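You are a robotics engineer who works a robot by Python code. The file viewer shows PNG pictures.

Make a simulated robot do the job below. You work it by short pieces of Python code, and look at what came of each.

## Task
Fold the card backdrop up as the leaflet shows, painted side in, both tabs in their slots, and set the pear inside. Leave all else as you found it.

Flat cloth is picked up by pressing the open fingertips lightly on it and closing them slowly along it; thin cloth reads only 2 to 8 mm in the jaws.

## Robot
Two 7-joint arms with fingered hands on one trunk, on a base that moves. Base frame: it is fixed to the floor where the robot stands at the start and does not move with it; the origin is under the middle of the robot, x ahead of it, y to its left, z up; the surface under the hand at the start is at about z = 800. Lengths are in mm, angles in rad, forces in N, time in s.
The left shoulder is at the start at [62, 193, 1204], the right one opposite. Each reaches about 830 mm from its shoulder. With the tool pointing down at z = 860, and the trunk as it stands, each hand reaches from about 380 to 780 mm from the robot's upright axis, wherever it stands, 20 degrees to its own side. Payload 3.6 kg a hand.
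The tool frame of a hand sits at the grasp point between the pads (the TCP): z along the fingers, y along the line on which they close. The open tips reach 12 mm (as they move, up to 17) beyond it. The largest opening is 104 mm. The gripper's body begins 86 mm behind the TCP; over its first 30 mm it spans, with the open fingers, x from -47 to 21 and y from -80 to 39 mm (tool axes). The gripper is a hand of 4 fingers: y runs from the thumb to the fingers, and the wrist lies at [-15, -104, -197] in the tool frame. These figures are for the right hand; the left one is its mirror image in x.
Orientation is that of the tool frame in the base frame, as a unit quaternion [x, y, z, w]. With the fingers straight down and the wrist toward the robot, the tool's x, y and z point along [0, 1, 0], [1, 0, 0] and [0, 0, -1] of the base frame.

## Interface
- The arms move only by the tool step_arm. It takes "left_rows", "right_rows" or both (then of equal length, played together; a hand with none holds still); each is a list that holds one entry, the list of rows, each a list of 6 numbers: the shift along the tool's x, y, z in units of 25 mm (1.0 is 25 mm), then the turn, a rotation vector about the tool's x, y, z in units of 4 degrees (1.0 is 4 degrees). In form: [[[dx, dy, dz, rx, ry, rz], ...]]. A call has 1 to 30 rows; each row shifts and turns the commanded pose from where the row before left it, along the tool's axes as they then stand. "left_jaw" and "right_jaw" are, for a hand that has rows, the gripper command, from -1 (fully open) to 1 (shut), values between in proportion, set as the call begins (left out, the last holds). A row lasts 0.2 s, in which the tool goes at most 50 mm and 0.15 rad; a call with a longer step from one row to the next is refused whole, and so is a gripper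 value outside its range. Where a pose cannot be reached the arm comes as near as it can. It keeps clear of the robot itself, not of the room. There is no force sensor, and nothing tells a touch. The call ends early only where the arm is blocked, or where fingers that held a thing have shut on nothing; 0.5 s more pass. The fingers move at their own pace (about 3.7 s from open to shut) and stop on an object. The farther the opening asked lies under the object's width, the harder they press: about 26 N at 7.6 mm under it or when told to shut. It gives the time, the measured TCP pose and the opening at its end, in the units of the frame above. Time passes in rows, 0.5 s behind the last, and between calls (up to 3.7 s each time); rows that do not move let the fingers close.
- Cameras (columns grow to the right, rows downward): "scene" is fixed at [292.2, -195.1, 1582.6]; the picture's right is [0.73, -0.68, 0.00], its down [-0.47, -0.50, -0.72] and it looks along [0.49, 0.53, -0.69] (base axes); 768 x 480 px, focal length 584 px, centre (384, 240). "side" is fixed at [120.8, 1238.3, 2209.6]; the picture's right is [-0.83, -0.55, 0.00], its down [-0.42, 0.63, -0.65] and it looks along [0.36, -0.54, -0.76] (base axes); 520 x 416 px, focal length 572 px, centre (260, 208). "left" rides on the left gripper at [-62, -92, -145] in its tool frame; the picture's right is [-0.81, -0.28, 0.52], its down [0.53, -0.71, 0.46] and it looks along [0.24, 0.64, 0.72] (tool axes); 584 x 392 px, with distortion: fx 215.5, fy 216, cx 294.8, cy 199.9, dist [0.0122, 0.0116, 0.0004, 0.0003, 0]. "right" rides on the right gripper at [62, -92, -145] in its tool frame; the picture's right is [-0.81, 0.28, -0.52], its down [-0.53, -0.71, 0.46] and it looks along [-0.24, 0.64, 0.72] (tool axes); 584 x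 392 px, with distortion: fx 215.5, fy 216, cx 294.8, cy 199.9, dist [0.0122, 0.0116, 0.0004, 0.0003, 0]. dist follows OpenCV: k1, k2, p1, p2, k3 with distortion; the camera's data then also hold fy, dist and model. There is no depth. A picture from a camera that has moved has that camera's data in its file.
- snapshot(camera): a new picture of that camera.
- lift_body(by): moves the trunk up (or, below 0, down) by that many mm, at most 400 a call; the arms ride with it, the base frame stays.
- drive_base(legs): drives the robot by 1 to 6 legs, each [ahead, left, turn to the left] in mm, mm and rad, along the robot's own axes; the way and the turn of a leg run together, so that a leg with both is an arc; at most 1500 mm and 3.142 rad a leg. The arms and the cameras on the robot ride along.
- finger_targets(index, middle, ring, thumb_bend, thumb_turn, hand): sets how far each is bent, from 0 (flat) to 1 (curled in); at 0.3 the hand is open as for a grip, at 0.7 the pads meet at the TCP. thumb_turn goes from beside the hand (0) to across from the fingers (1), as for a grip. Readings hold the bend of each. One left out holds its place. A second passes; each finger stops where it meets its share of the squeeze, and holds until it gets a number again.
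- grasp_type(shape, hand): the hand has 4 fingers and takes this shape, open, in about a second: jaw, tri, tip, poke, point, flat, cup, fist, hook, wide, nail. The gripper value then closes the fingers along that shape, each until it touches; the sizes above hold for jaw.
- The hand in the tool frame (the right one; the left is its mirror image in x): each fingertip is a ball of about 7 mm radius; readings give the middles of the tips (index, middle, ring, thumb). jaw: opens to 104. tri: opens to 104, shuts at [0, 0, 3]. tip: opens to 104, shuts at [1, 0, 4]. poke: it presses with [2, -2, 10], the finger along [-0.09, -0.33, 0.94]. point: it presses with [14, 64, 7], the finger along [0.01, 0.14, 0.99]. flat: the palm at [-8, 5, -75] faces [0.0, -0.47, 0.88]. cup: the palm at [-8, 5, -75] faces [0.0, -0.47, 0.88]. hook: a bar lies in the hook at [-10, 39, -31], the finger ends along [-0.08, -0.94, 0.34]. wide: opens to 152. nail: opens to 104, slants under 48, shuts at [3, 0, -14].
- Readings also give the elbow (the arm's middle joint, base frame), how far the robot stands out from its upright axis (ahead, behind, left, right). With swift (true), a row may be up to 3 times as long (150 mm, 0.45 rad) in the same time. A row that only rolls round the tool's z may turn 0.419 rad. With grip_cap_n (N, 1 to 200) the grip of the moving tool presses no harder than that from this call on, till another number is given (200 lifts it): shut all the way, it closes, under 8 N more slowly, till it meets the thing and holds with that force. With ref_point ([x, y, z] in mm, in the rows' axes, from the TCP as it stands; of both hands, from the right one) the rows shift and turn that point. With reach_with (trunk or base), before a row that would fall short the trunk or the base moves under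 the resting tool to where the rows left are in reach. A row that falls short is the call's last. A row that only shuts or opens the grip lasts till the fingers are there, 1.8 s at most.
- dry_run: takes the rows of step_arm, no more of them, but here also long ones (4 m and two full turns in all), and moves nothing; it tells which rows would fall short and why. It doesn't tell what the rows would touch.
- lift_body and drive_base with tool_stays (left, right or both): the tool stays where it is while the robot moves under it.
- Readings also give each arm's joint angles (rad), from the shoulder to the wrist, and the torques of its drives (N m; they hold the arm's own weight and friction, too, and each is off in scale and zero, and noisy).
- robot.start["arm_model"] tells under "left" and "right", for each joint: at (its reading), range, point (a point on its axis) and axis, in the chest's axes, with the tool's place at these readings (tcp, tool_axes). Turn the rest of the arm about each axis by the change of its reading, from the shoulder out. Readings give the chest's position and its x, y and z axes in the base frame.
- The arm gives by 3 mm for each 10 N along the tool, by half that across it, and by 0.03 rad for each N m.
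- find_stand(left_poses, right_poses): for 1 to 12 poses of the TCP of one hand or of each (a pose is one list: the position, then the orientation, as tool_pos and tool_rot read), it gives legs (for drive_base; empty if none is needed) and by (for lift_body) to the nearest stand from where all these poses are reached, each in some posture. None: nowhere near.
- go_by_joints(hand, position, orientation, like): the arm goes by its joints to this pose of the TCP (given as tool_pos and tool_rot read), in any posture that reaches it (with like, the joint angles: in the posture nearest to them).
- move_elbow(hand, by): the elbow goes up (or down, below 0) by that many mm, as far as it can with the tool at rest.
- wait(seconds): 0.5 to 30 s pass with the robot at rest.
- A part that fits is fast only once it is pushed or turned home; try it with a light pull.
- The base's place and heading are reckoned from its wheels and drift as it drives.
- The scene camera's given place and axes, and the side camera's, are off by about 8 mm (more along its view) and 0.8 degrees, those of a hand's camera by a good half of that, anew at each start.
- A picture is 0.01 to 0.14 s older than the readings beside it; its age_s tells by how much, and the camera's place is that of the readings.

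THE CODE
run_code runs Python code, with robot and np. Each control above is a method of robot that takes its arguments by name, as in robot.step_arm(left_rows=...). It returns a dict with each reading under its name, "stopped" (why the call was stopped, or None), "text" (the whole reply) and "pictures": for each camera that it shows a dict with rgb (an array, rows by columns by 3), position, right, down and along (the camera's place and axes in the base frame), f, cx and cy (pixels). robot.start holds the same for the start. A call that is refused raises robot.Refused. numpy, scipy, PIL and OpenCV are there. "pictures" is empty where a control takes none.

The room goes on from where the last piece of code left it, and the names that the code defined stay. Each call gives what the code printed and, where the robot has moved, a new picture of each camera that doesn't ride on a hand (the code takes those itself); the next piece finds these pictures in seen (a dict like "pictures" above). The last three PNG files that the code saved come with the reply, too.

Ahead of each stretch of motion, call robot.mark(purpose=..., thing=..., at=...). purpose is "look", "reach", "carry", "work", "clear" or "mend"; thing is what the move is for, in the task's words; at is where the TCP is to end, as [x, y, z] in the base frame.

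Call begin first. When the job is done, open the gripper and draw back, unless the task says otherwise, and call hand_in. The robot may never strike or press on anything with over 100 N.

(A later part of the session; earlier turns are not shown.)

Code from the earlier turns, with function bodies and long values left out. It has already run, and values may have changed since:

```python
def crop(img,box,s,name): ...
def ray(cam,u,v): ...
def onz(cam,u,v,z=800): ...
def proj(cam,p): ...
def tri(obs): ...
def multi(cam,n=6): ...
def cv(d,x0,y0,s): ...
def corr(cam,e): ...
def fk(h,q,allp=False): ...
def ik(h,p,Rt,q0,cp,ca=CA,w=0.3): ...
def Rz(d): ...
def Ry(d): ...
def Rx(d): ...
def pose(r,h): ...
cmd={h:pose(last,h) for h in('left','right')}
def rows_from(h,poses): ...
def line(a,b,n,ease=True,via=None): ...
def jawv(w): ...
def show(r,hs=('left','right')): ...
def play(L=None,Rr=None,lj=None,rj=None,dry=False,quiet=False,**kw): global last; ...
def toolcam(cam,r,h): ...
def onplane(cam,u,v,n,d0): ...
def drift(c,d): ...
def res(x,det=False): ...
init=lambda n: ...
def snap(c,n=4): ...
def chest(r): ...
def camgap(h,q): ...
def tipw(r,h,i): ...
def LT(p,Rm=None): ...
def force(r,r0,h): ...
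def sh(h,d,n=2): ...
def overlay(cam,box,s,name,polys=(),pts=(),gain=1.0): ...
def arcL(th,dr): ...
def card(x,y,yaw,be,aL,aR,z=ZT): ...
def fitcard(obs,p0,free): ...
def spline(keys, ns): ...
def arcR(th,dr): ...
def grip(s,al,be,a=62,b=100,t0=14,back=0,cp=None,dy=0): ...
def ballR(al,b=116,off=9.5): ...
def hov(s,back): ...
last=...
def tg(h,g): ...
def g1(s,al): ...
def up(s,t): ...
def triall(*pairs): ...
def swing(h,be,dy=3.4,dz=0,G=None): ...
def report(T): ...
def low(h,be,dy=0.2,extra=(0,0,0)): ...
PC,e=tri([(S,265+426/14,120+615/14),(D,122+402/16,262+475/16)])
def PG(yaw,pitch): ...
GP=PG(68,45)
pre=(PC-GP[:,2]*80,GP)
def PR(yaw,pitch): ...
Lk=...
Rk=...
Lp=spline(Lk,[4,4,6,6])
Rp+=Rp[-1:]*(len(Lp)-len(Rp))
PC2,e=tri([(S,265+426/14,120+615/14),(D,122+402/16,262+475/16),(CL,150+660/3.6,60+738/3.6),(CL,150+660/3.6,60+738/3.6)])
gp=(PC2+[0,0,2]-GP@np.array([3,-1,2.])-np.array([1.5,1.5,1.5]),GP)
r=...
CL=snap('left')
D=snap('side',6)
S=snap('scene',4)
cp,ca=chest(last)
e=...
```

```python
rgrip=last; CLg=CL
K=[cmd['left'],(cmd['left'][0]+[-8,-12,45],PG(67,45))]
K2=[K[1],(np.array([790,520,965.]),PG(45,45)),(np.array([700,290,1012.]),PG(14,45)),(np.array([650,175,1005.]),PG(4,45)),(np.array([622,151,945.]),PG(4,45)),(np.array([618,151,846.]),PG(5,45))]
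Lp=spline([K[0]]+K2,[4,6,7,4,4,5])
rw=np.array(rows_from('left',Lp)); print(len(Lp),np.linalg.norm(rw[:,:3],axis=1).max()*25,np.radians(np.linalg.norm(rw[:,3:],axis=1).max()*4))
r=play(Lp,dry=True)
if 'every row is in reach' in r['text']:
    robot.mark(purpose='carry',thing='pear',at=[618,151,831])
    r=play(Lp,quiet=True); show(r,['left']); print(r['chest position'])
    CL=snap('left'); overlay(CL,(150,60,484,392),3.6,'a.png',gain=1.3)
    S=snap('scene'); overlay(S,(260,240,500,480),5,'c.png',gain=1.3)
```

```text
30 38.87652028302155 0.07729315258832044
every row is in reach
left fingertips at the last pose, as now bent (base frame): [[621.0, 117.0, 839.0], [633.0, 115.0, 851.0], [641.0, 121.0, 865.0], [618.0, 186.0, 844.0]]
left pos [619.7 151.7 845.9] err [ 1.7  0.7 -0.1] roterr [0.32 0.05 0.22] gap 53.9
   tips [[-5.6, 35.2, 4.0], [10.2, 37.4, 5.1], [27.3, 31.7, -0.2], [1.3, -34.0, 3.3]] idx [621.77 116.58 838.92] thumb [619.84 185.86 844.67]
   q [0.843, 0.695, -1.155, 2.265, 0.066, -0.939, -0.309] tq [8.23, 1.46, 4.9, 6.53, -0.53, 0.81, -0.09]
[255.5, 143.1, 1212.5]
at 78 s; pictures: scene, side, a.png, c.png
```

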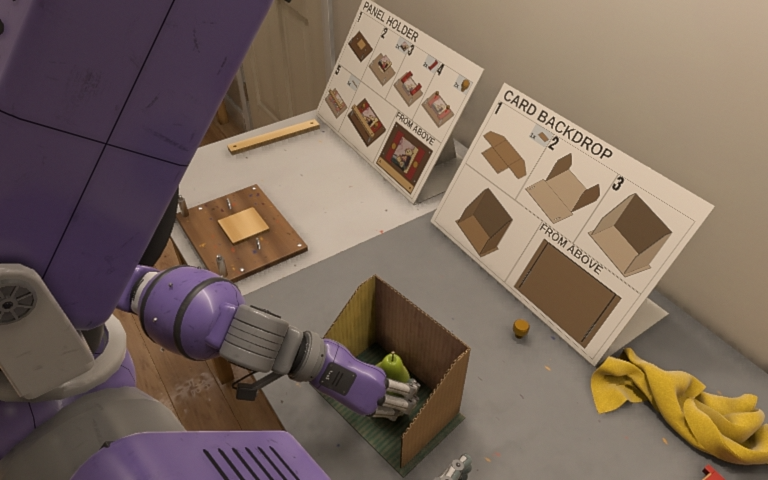

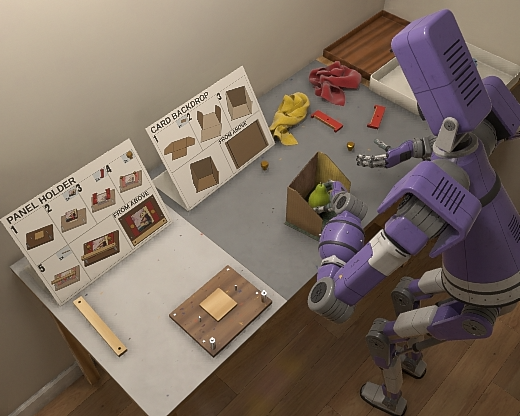

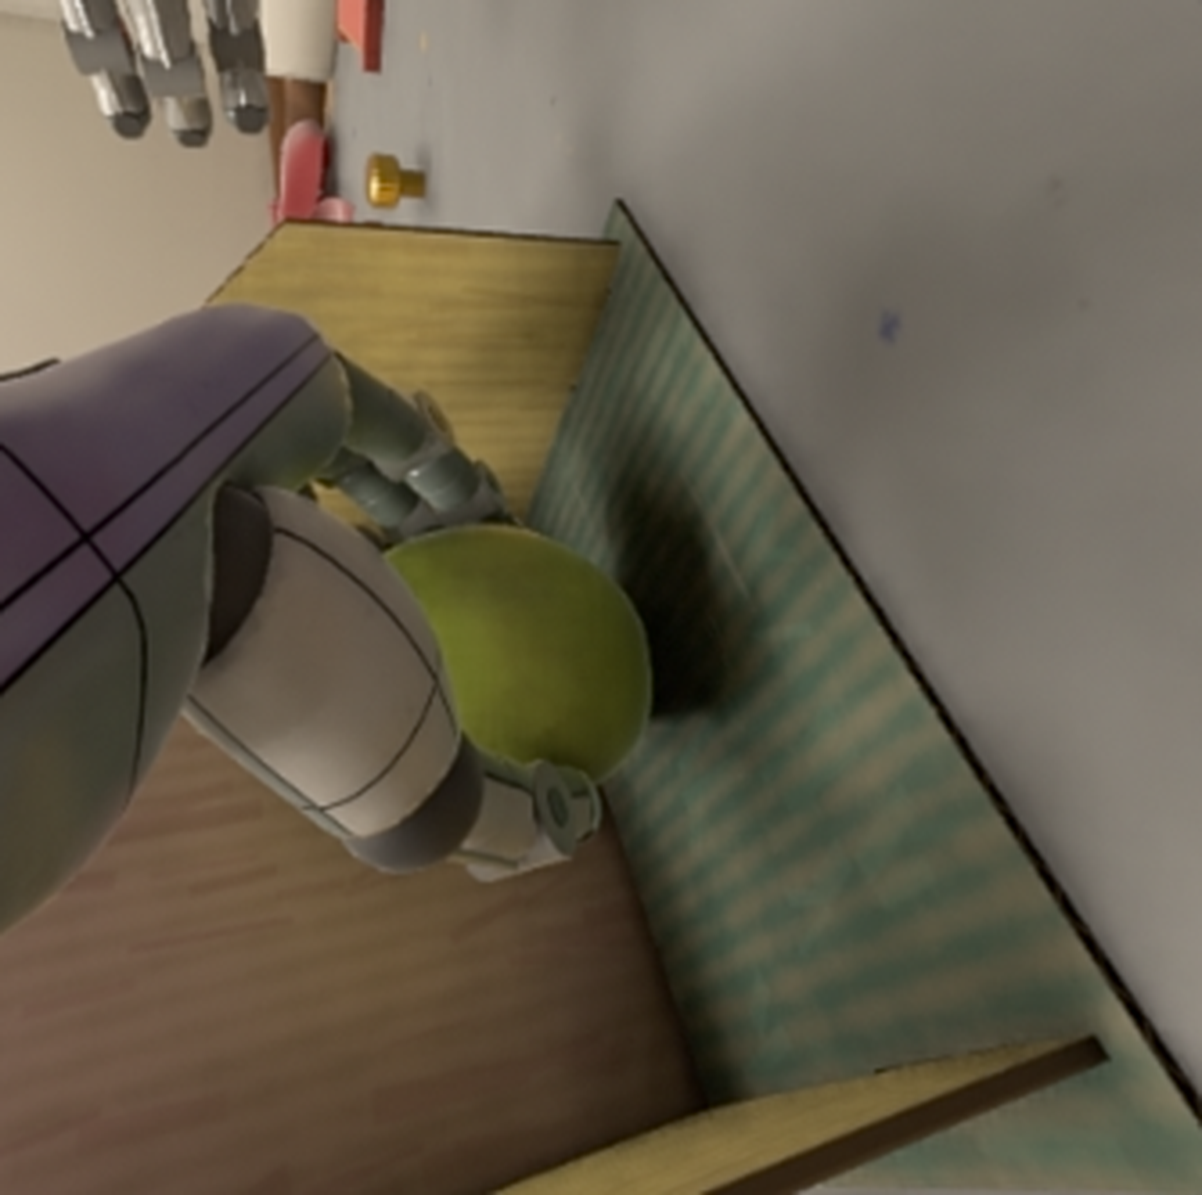

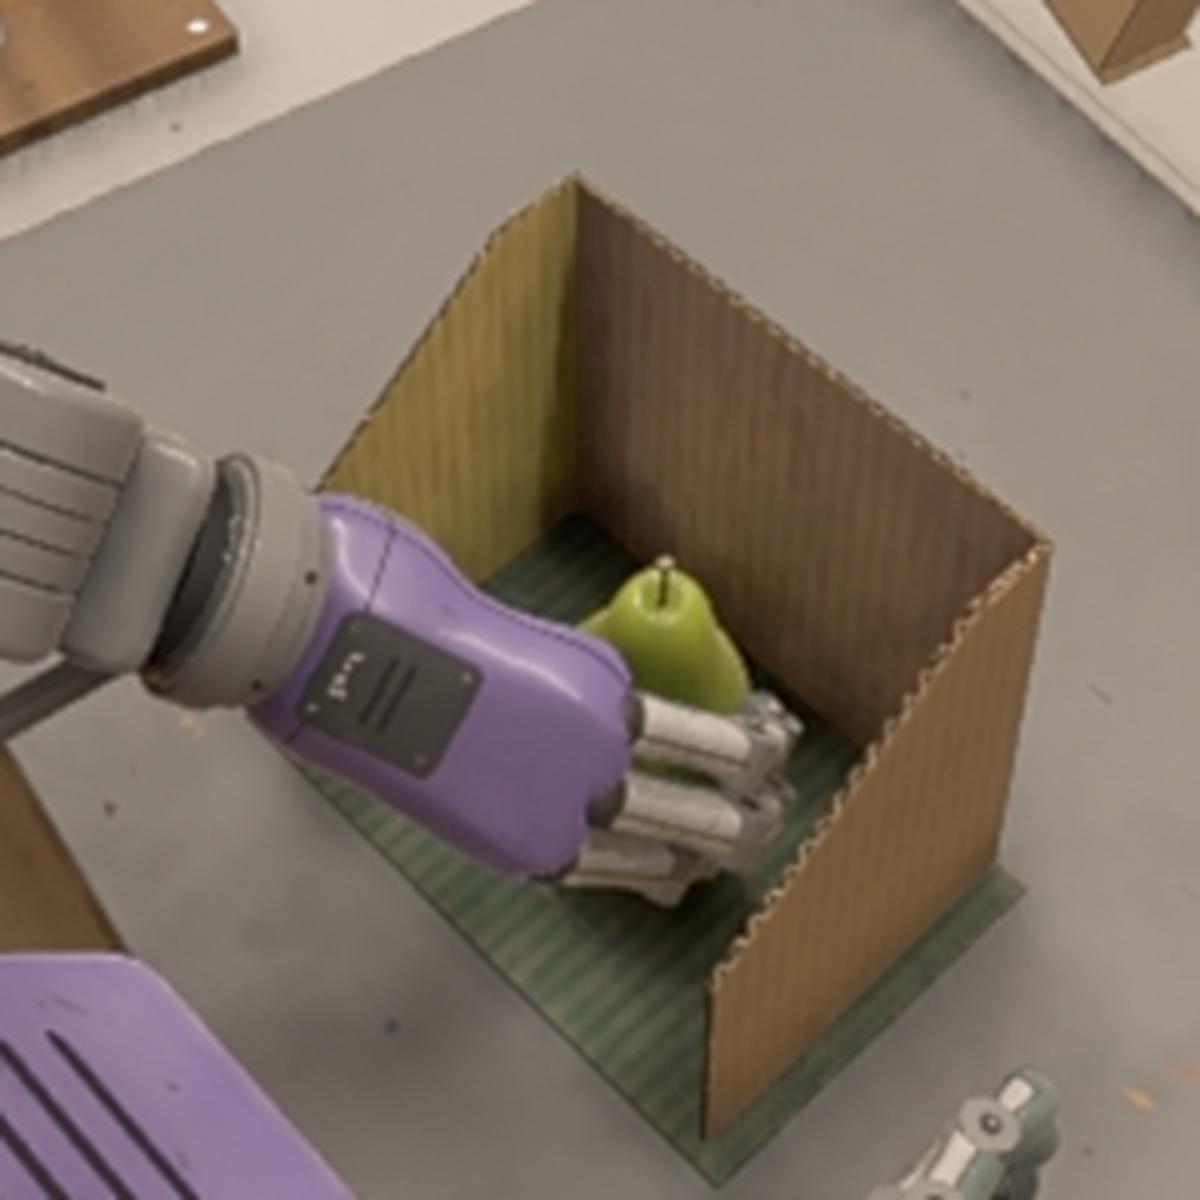

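```python
rh=last
robot.mark(purpose='carry',thing='pear',at=[618,151,830.5])
r=play(line(cmd['left'],(np.array([618,151,830.2]),cmd['left'][1]),4),quiet=True); show(r,['left']); F=force(r,rh,'left'); print(F)
if F[2]>1.5 and not r['stopped']:
    robot.mark(purpose='clear',thing='pear',at=[618,151,830.5])
    r=play([cmd['left']]*2,lj=jawv(92),quiet=True); show(r,['left'])
CL=snap('left'); overlay(CL,(150,60,484,392),3.6,'a.png',gain=1.3)
cp,ca=chest(last)
for p,yaw,pt in(([575,147,880],5,45),([555,146,890],3,35),([545,146,880],0,25),([535,146,875],0,15),([520,150,875],0,10),([600,149,920],5,45),([630,152,1000],2,45),([650,160,1030],0,45)):
    q,e=ik('left',p,PG(yaw,pt),np.array(last['left_joint angles']),cp,ca); print(p,yaw,pt,q,round(e,1))
```

```text
left pos [619.5 151.3 831. ] err [1.5 0.3 0.8] roterr [ 0.16 -0.22  0.03] gap 53.9
   tips [[-5.6, 35.2, 4.0], [11.3, 37.1, 4.1], [27.3, 31.7, -0.2], [0.0, -34.8, 2.7]] idx [621.48 116.16 824.12] thumb [618.36 186.14 829.18]
   q [0.817, 0.688, -1.159, 2.227, 0.033, -0.894, -0.307] tq [5.65, 2.48, 3.43, 5.5, -0.07, 0.6, 0.07]
[1.22 0.3  3.6 ]
left pos [618.5 149.1 829.8] err [ 0.5 -1.9 -0.4] roterr [ 0.3   0.05 -0.04] gap 93.8
   tips [[-6.1, 53.1, 4.6], [11.5, 53.6, 4.1], [27.7, 53.6, 0.8], [0.2, -54.5, 3.6]] idx [622.03  96.15 821.95] thumb [616.46 203.64 827.68]
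   q [0.817, 0.688, -1.161, 2.225, 0.035, -0.894, -0.307] tq [7.17, 1.99, 4.39, 5.77, -0.41, 0.72, 0.0]
[575, 147, 880] 5 45 [ 0.79  0.7  -1.16  2.46  0.01 -1.1  -0.29] 0.0
[555, 146, 890] 3 35 [ 0.52  0.67 -1.08  2.49 -0.25 -0.99 -0.47] 3.4
[545, 146, 880] 0 25 [ 0.51  0.76 -1.22  2.44 -0.6  -0.82 -0.31] 0.0
[535, 146, 875] 0 15 [ 0.45  0.77 -1.29  2.35 -1.02 -0.74 -0.12] 0.0
[520, 150, 875] 0 10 [ 0.4   0.78 -1.33  2.31 -1.26 -0.74  0.01] 0.0
[600, 149, 920] 5 45 [ 0.94  0.69 -1.11  2.48  0.19 -1.19 -0.3 ] 0.0
[630, 152, 1000] 2 45 [ 1.06  0.58 -0.83  2.49  0.56 -1.38 -0.48] 2.1
[650, 160, 1030] 0 45 [ 1.32  0.72 -0.94  2.45  0.74 -1.25 -0.38] 0.0
at 80 s; pictures: scene, side, a.png
```

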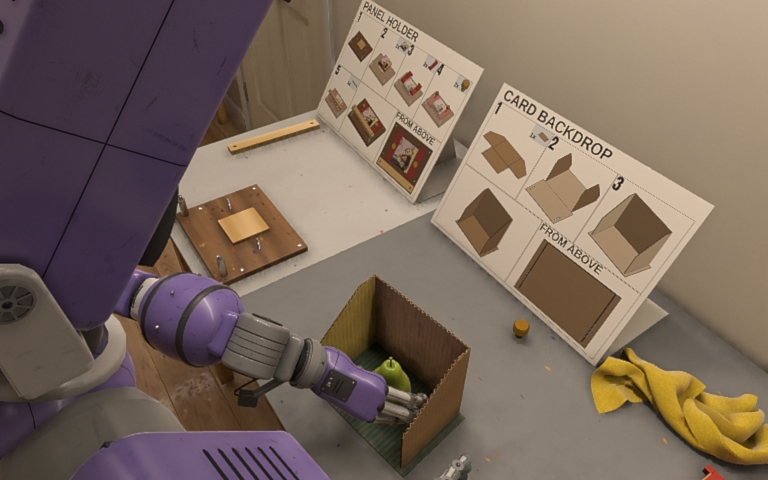

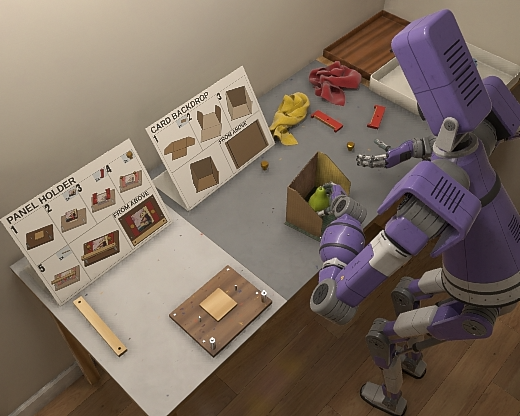

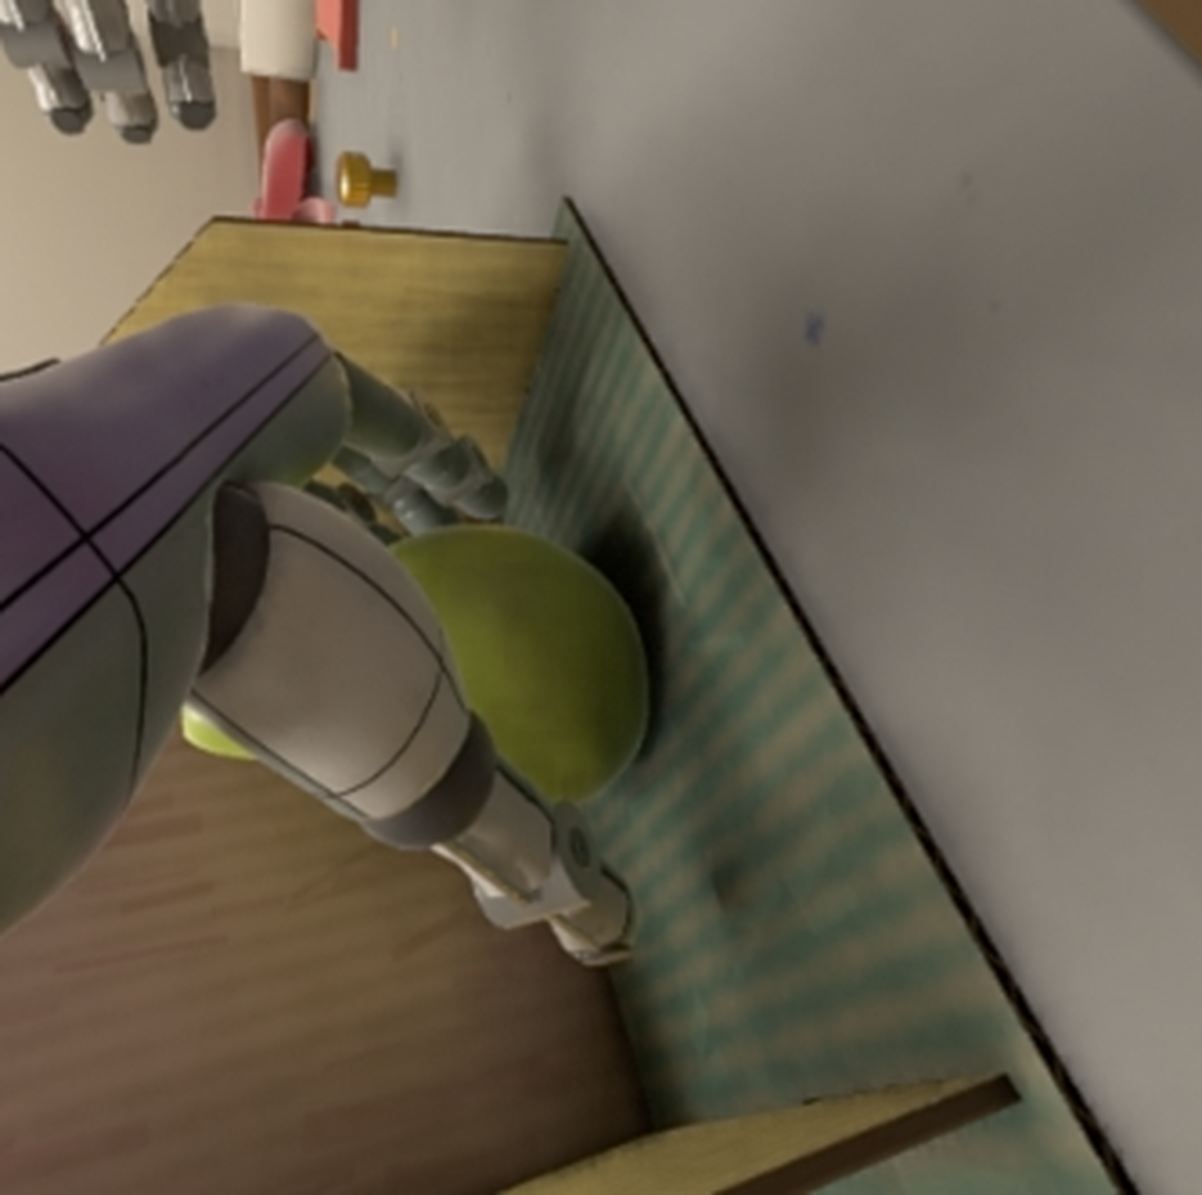

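```python
K=[cmd['left'],(np.array([600,151,885.]),PG(4,45)),(np.array([620,152,955.]),PG(1,45)),(np.array([660,175,1020.]),PG(-2,45)),(np.array([700,320,1040.]),PG(0,45))]
Lp=spline(K,[4,3,3,5])
r=play(Lp,dry=True)
if 'every row is in reach' in r['text']:
    robot.mark(purpose='clear',thing='pear',at=K[-1][0].tolist())
    r=play(Lp,lj=-1,quiet=True); show(r)
S=snap('scene',6); D=snap('side',6); CR=snap('right')
overlay(S,(290,260,500,480),6,'a.png',gain=1.3); overlay(D,(240,100,400,260),7,'b.png',gain=1.2); overlay(CR,(0,0,584,392),2.2,'c.png',gain=1.2)
```

```text
every row is in reach
left fingertips at the last pose, as now bent (base frame): [[700.0, 268.0, 1033.0], [712.0, 268.0, 1045.0], [722.0, 268.0, 1059.0], [703.0, 375.0, 1038.0]]
left pos [ 700.5  318.4 1041.6] err [ 0.5 -1.6  1.6] roterr [-0.11  0.08 -0.04] gap 96.4
   tips [[-5.1, 58.7, 2.4], [11.4, 58.4, 4.1], [26.9, 60.4, -0.5], [0.4, -58.8, 1.2]] idx [ 698.54  259.69 1036.41] thumb [ 701.68  377.2  1040.92]
   q [1.236, 1.258, -0.749, 2.255, 1.367, -0.796, -0.929] tq [9.04, 6.24, 7.43, 0.99, 0.01, 0.82, -0.02]
right pos [579.4 -84.  899.8] err [-0.6  1.  -0.2] roterr [-0.   -0.34  0.  ] gap 102.0
   tips [[6.6, 58.4, 3.4], [-11.2, 58.9, 3.6], [-27.2, 60.5, -0.4], [0.0, -60.5, 2.3]] idx [581.64 -25.6  892.72] thumb [ 581.67 -144.5   899.41]
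   q [-0.457, 0.974, 0.07, 2.244, 0.227, 0.253, -1.065] tq [-0.17, 5.59, 4.65, 3.93, 0.14, 0.66, 0.19]
at 90 s; pictures: scene, side, a.png, b.png, c.png
```

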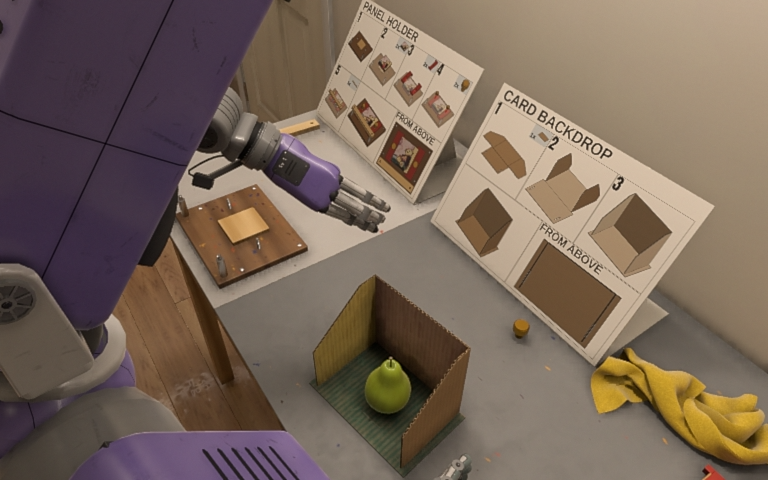

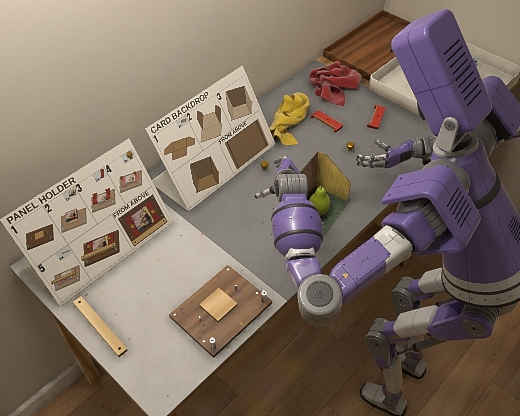

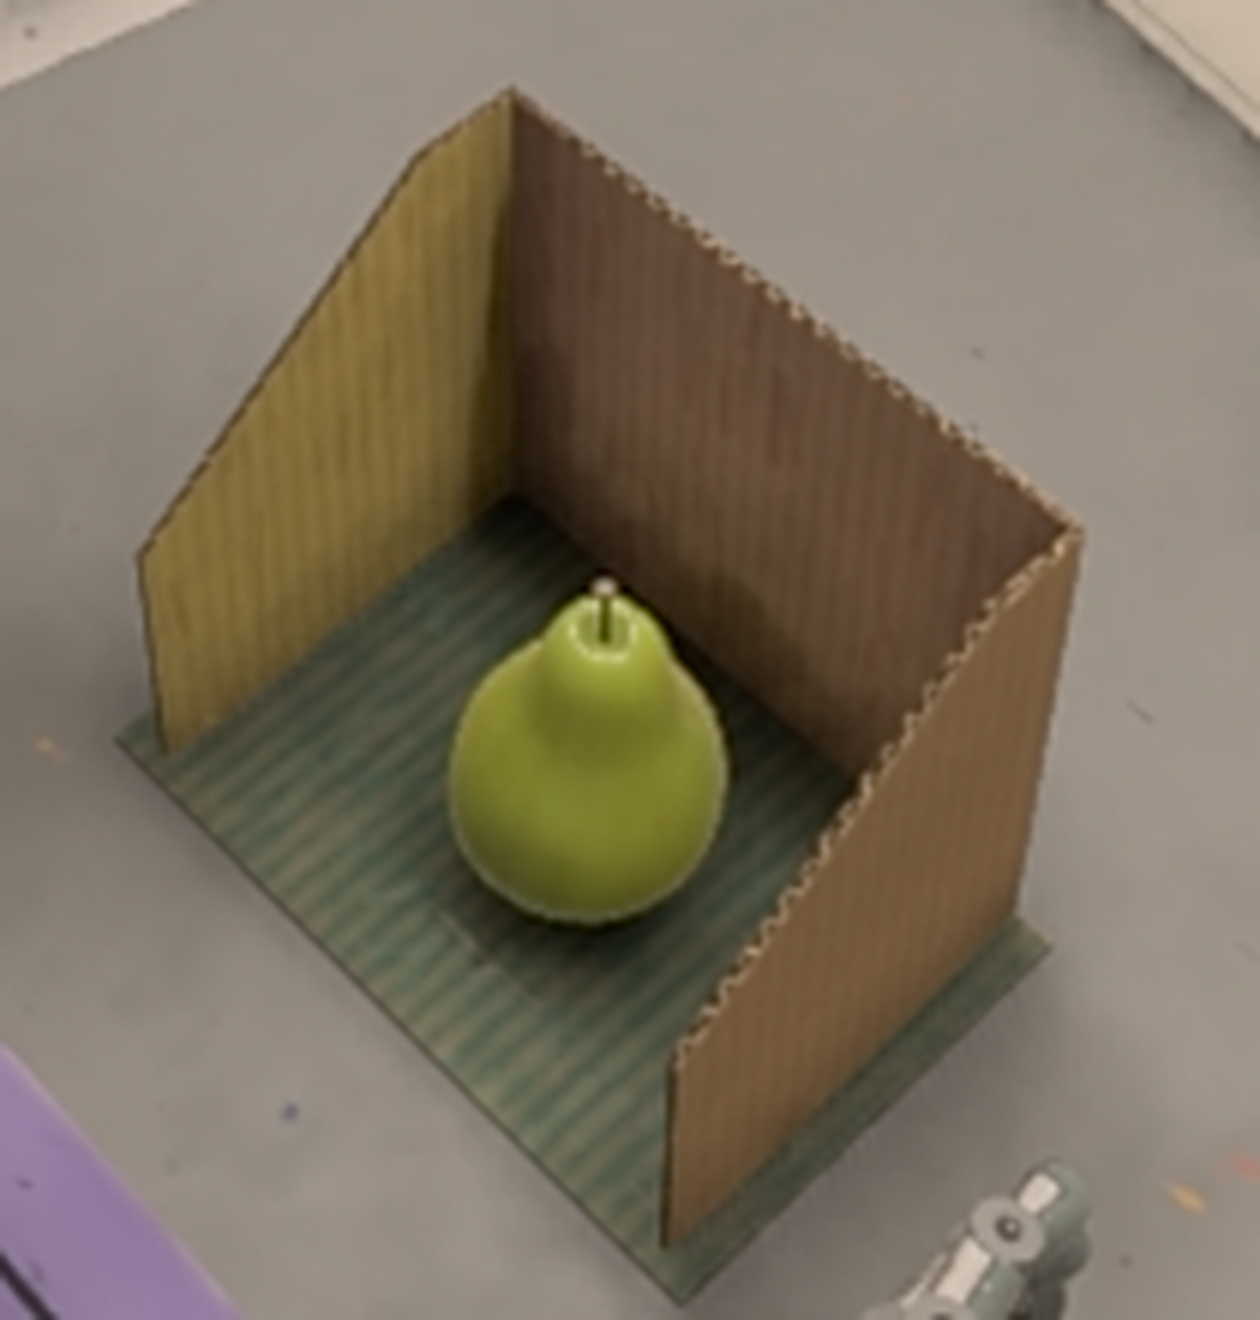

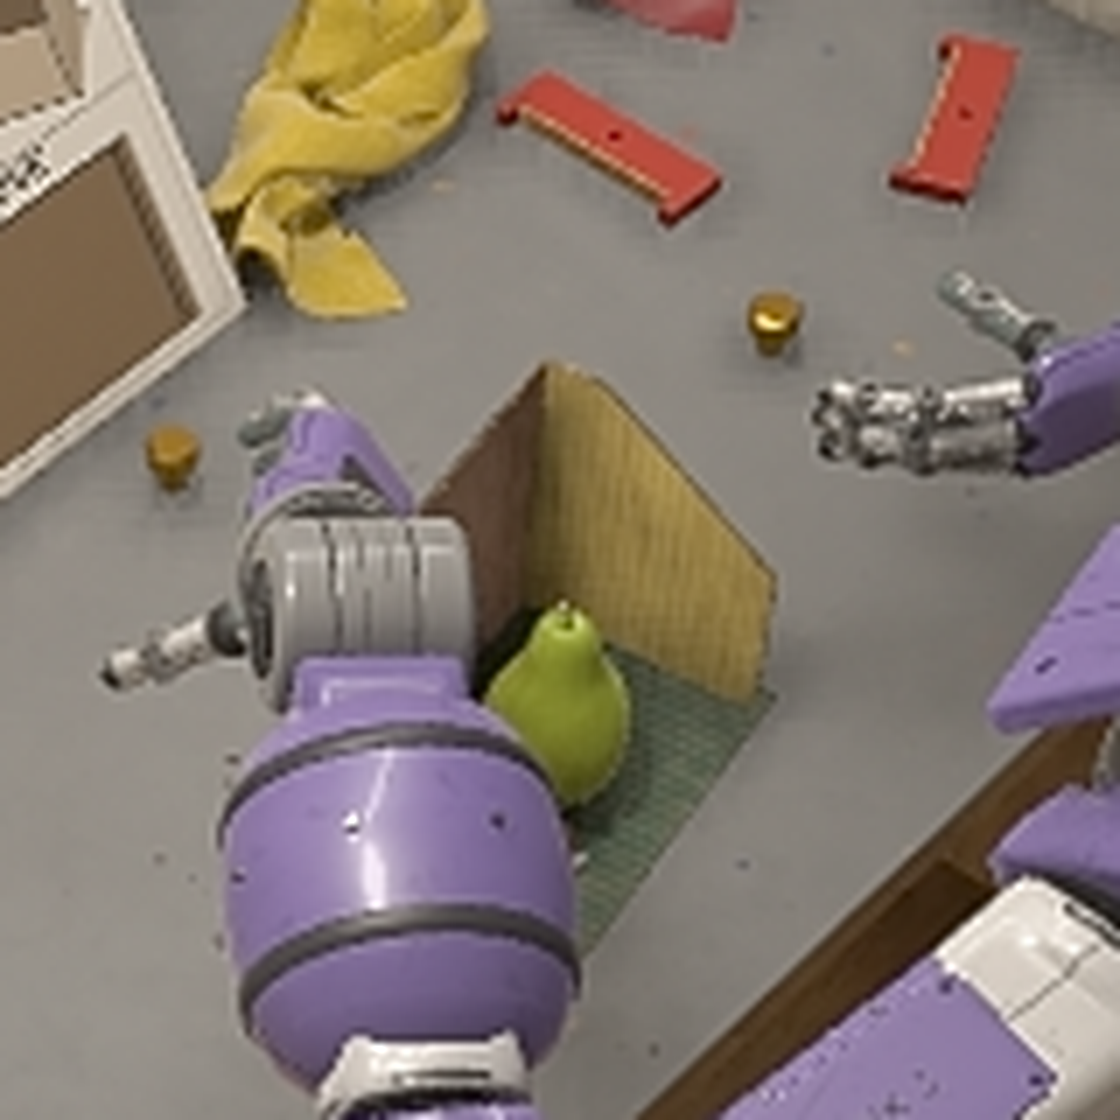

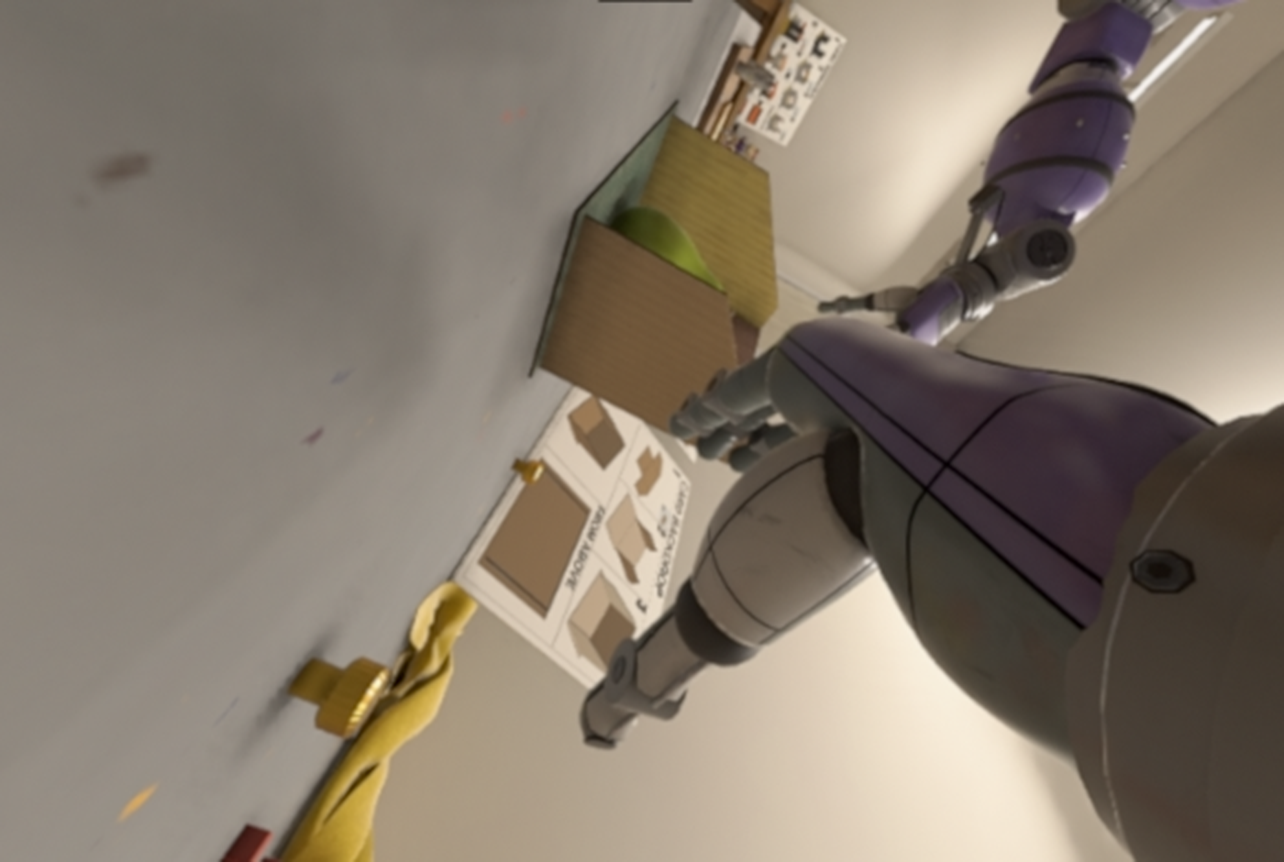

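Request:
hand_in()

```text
Handed in.
```

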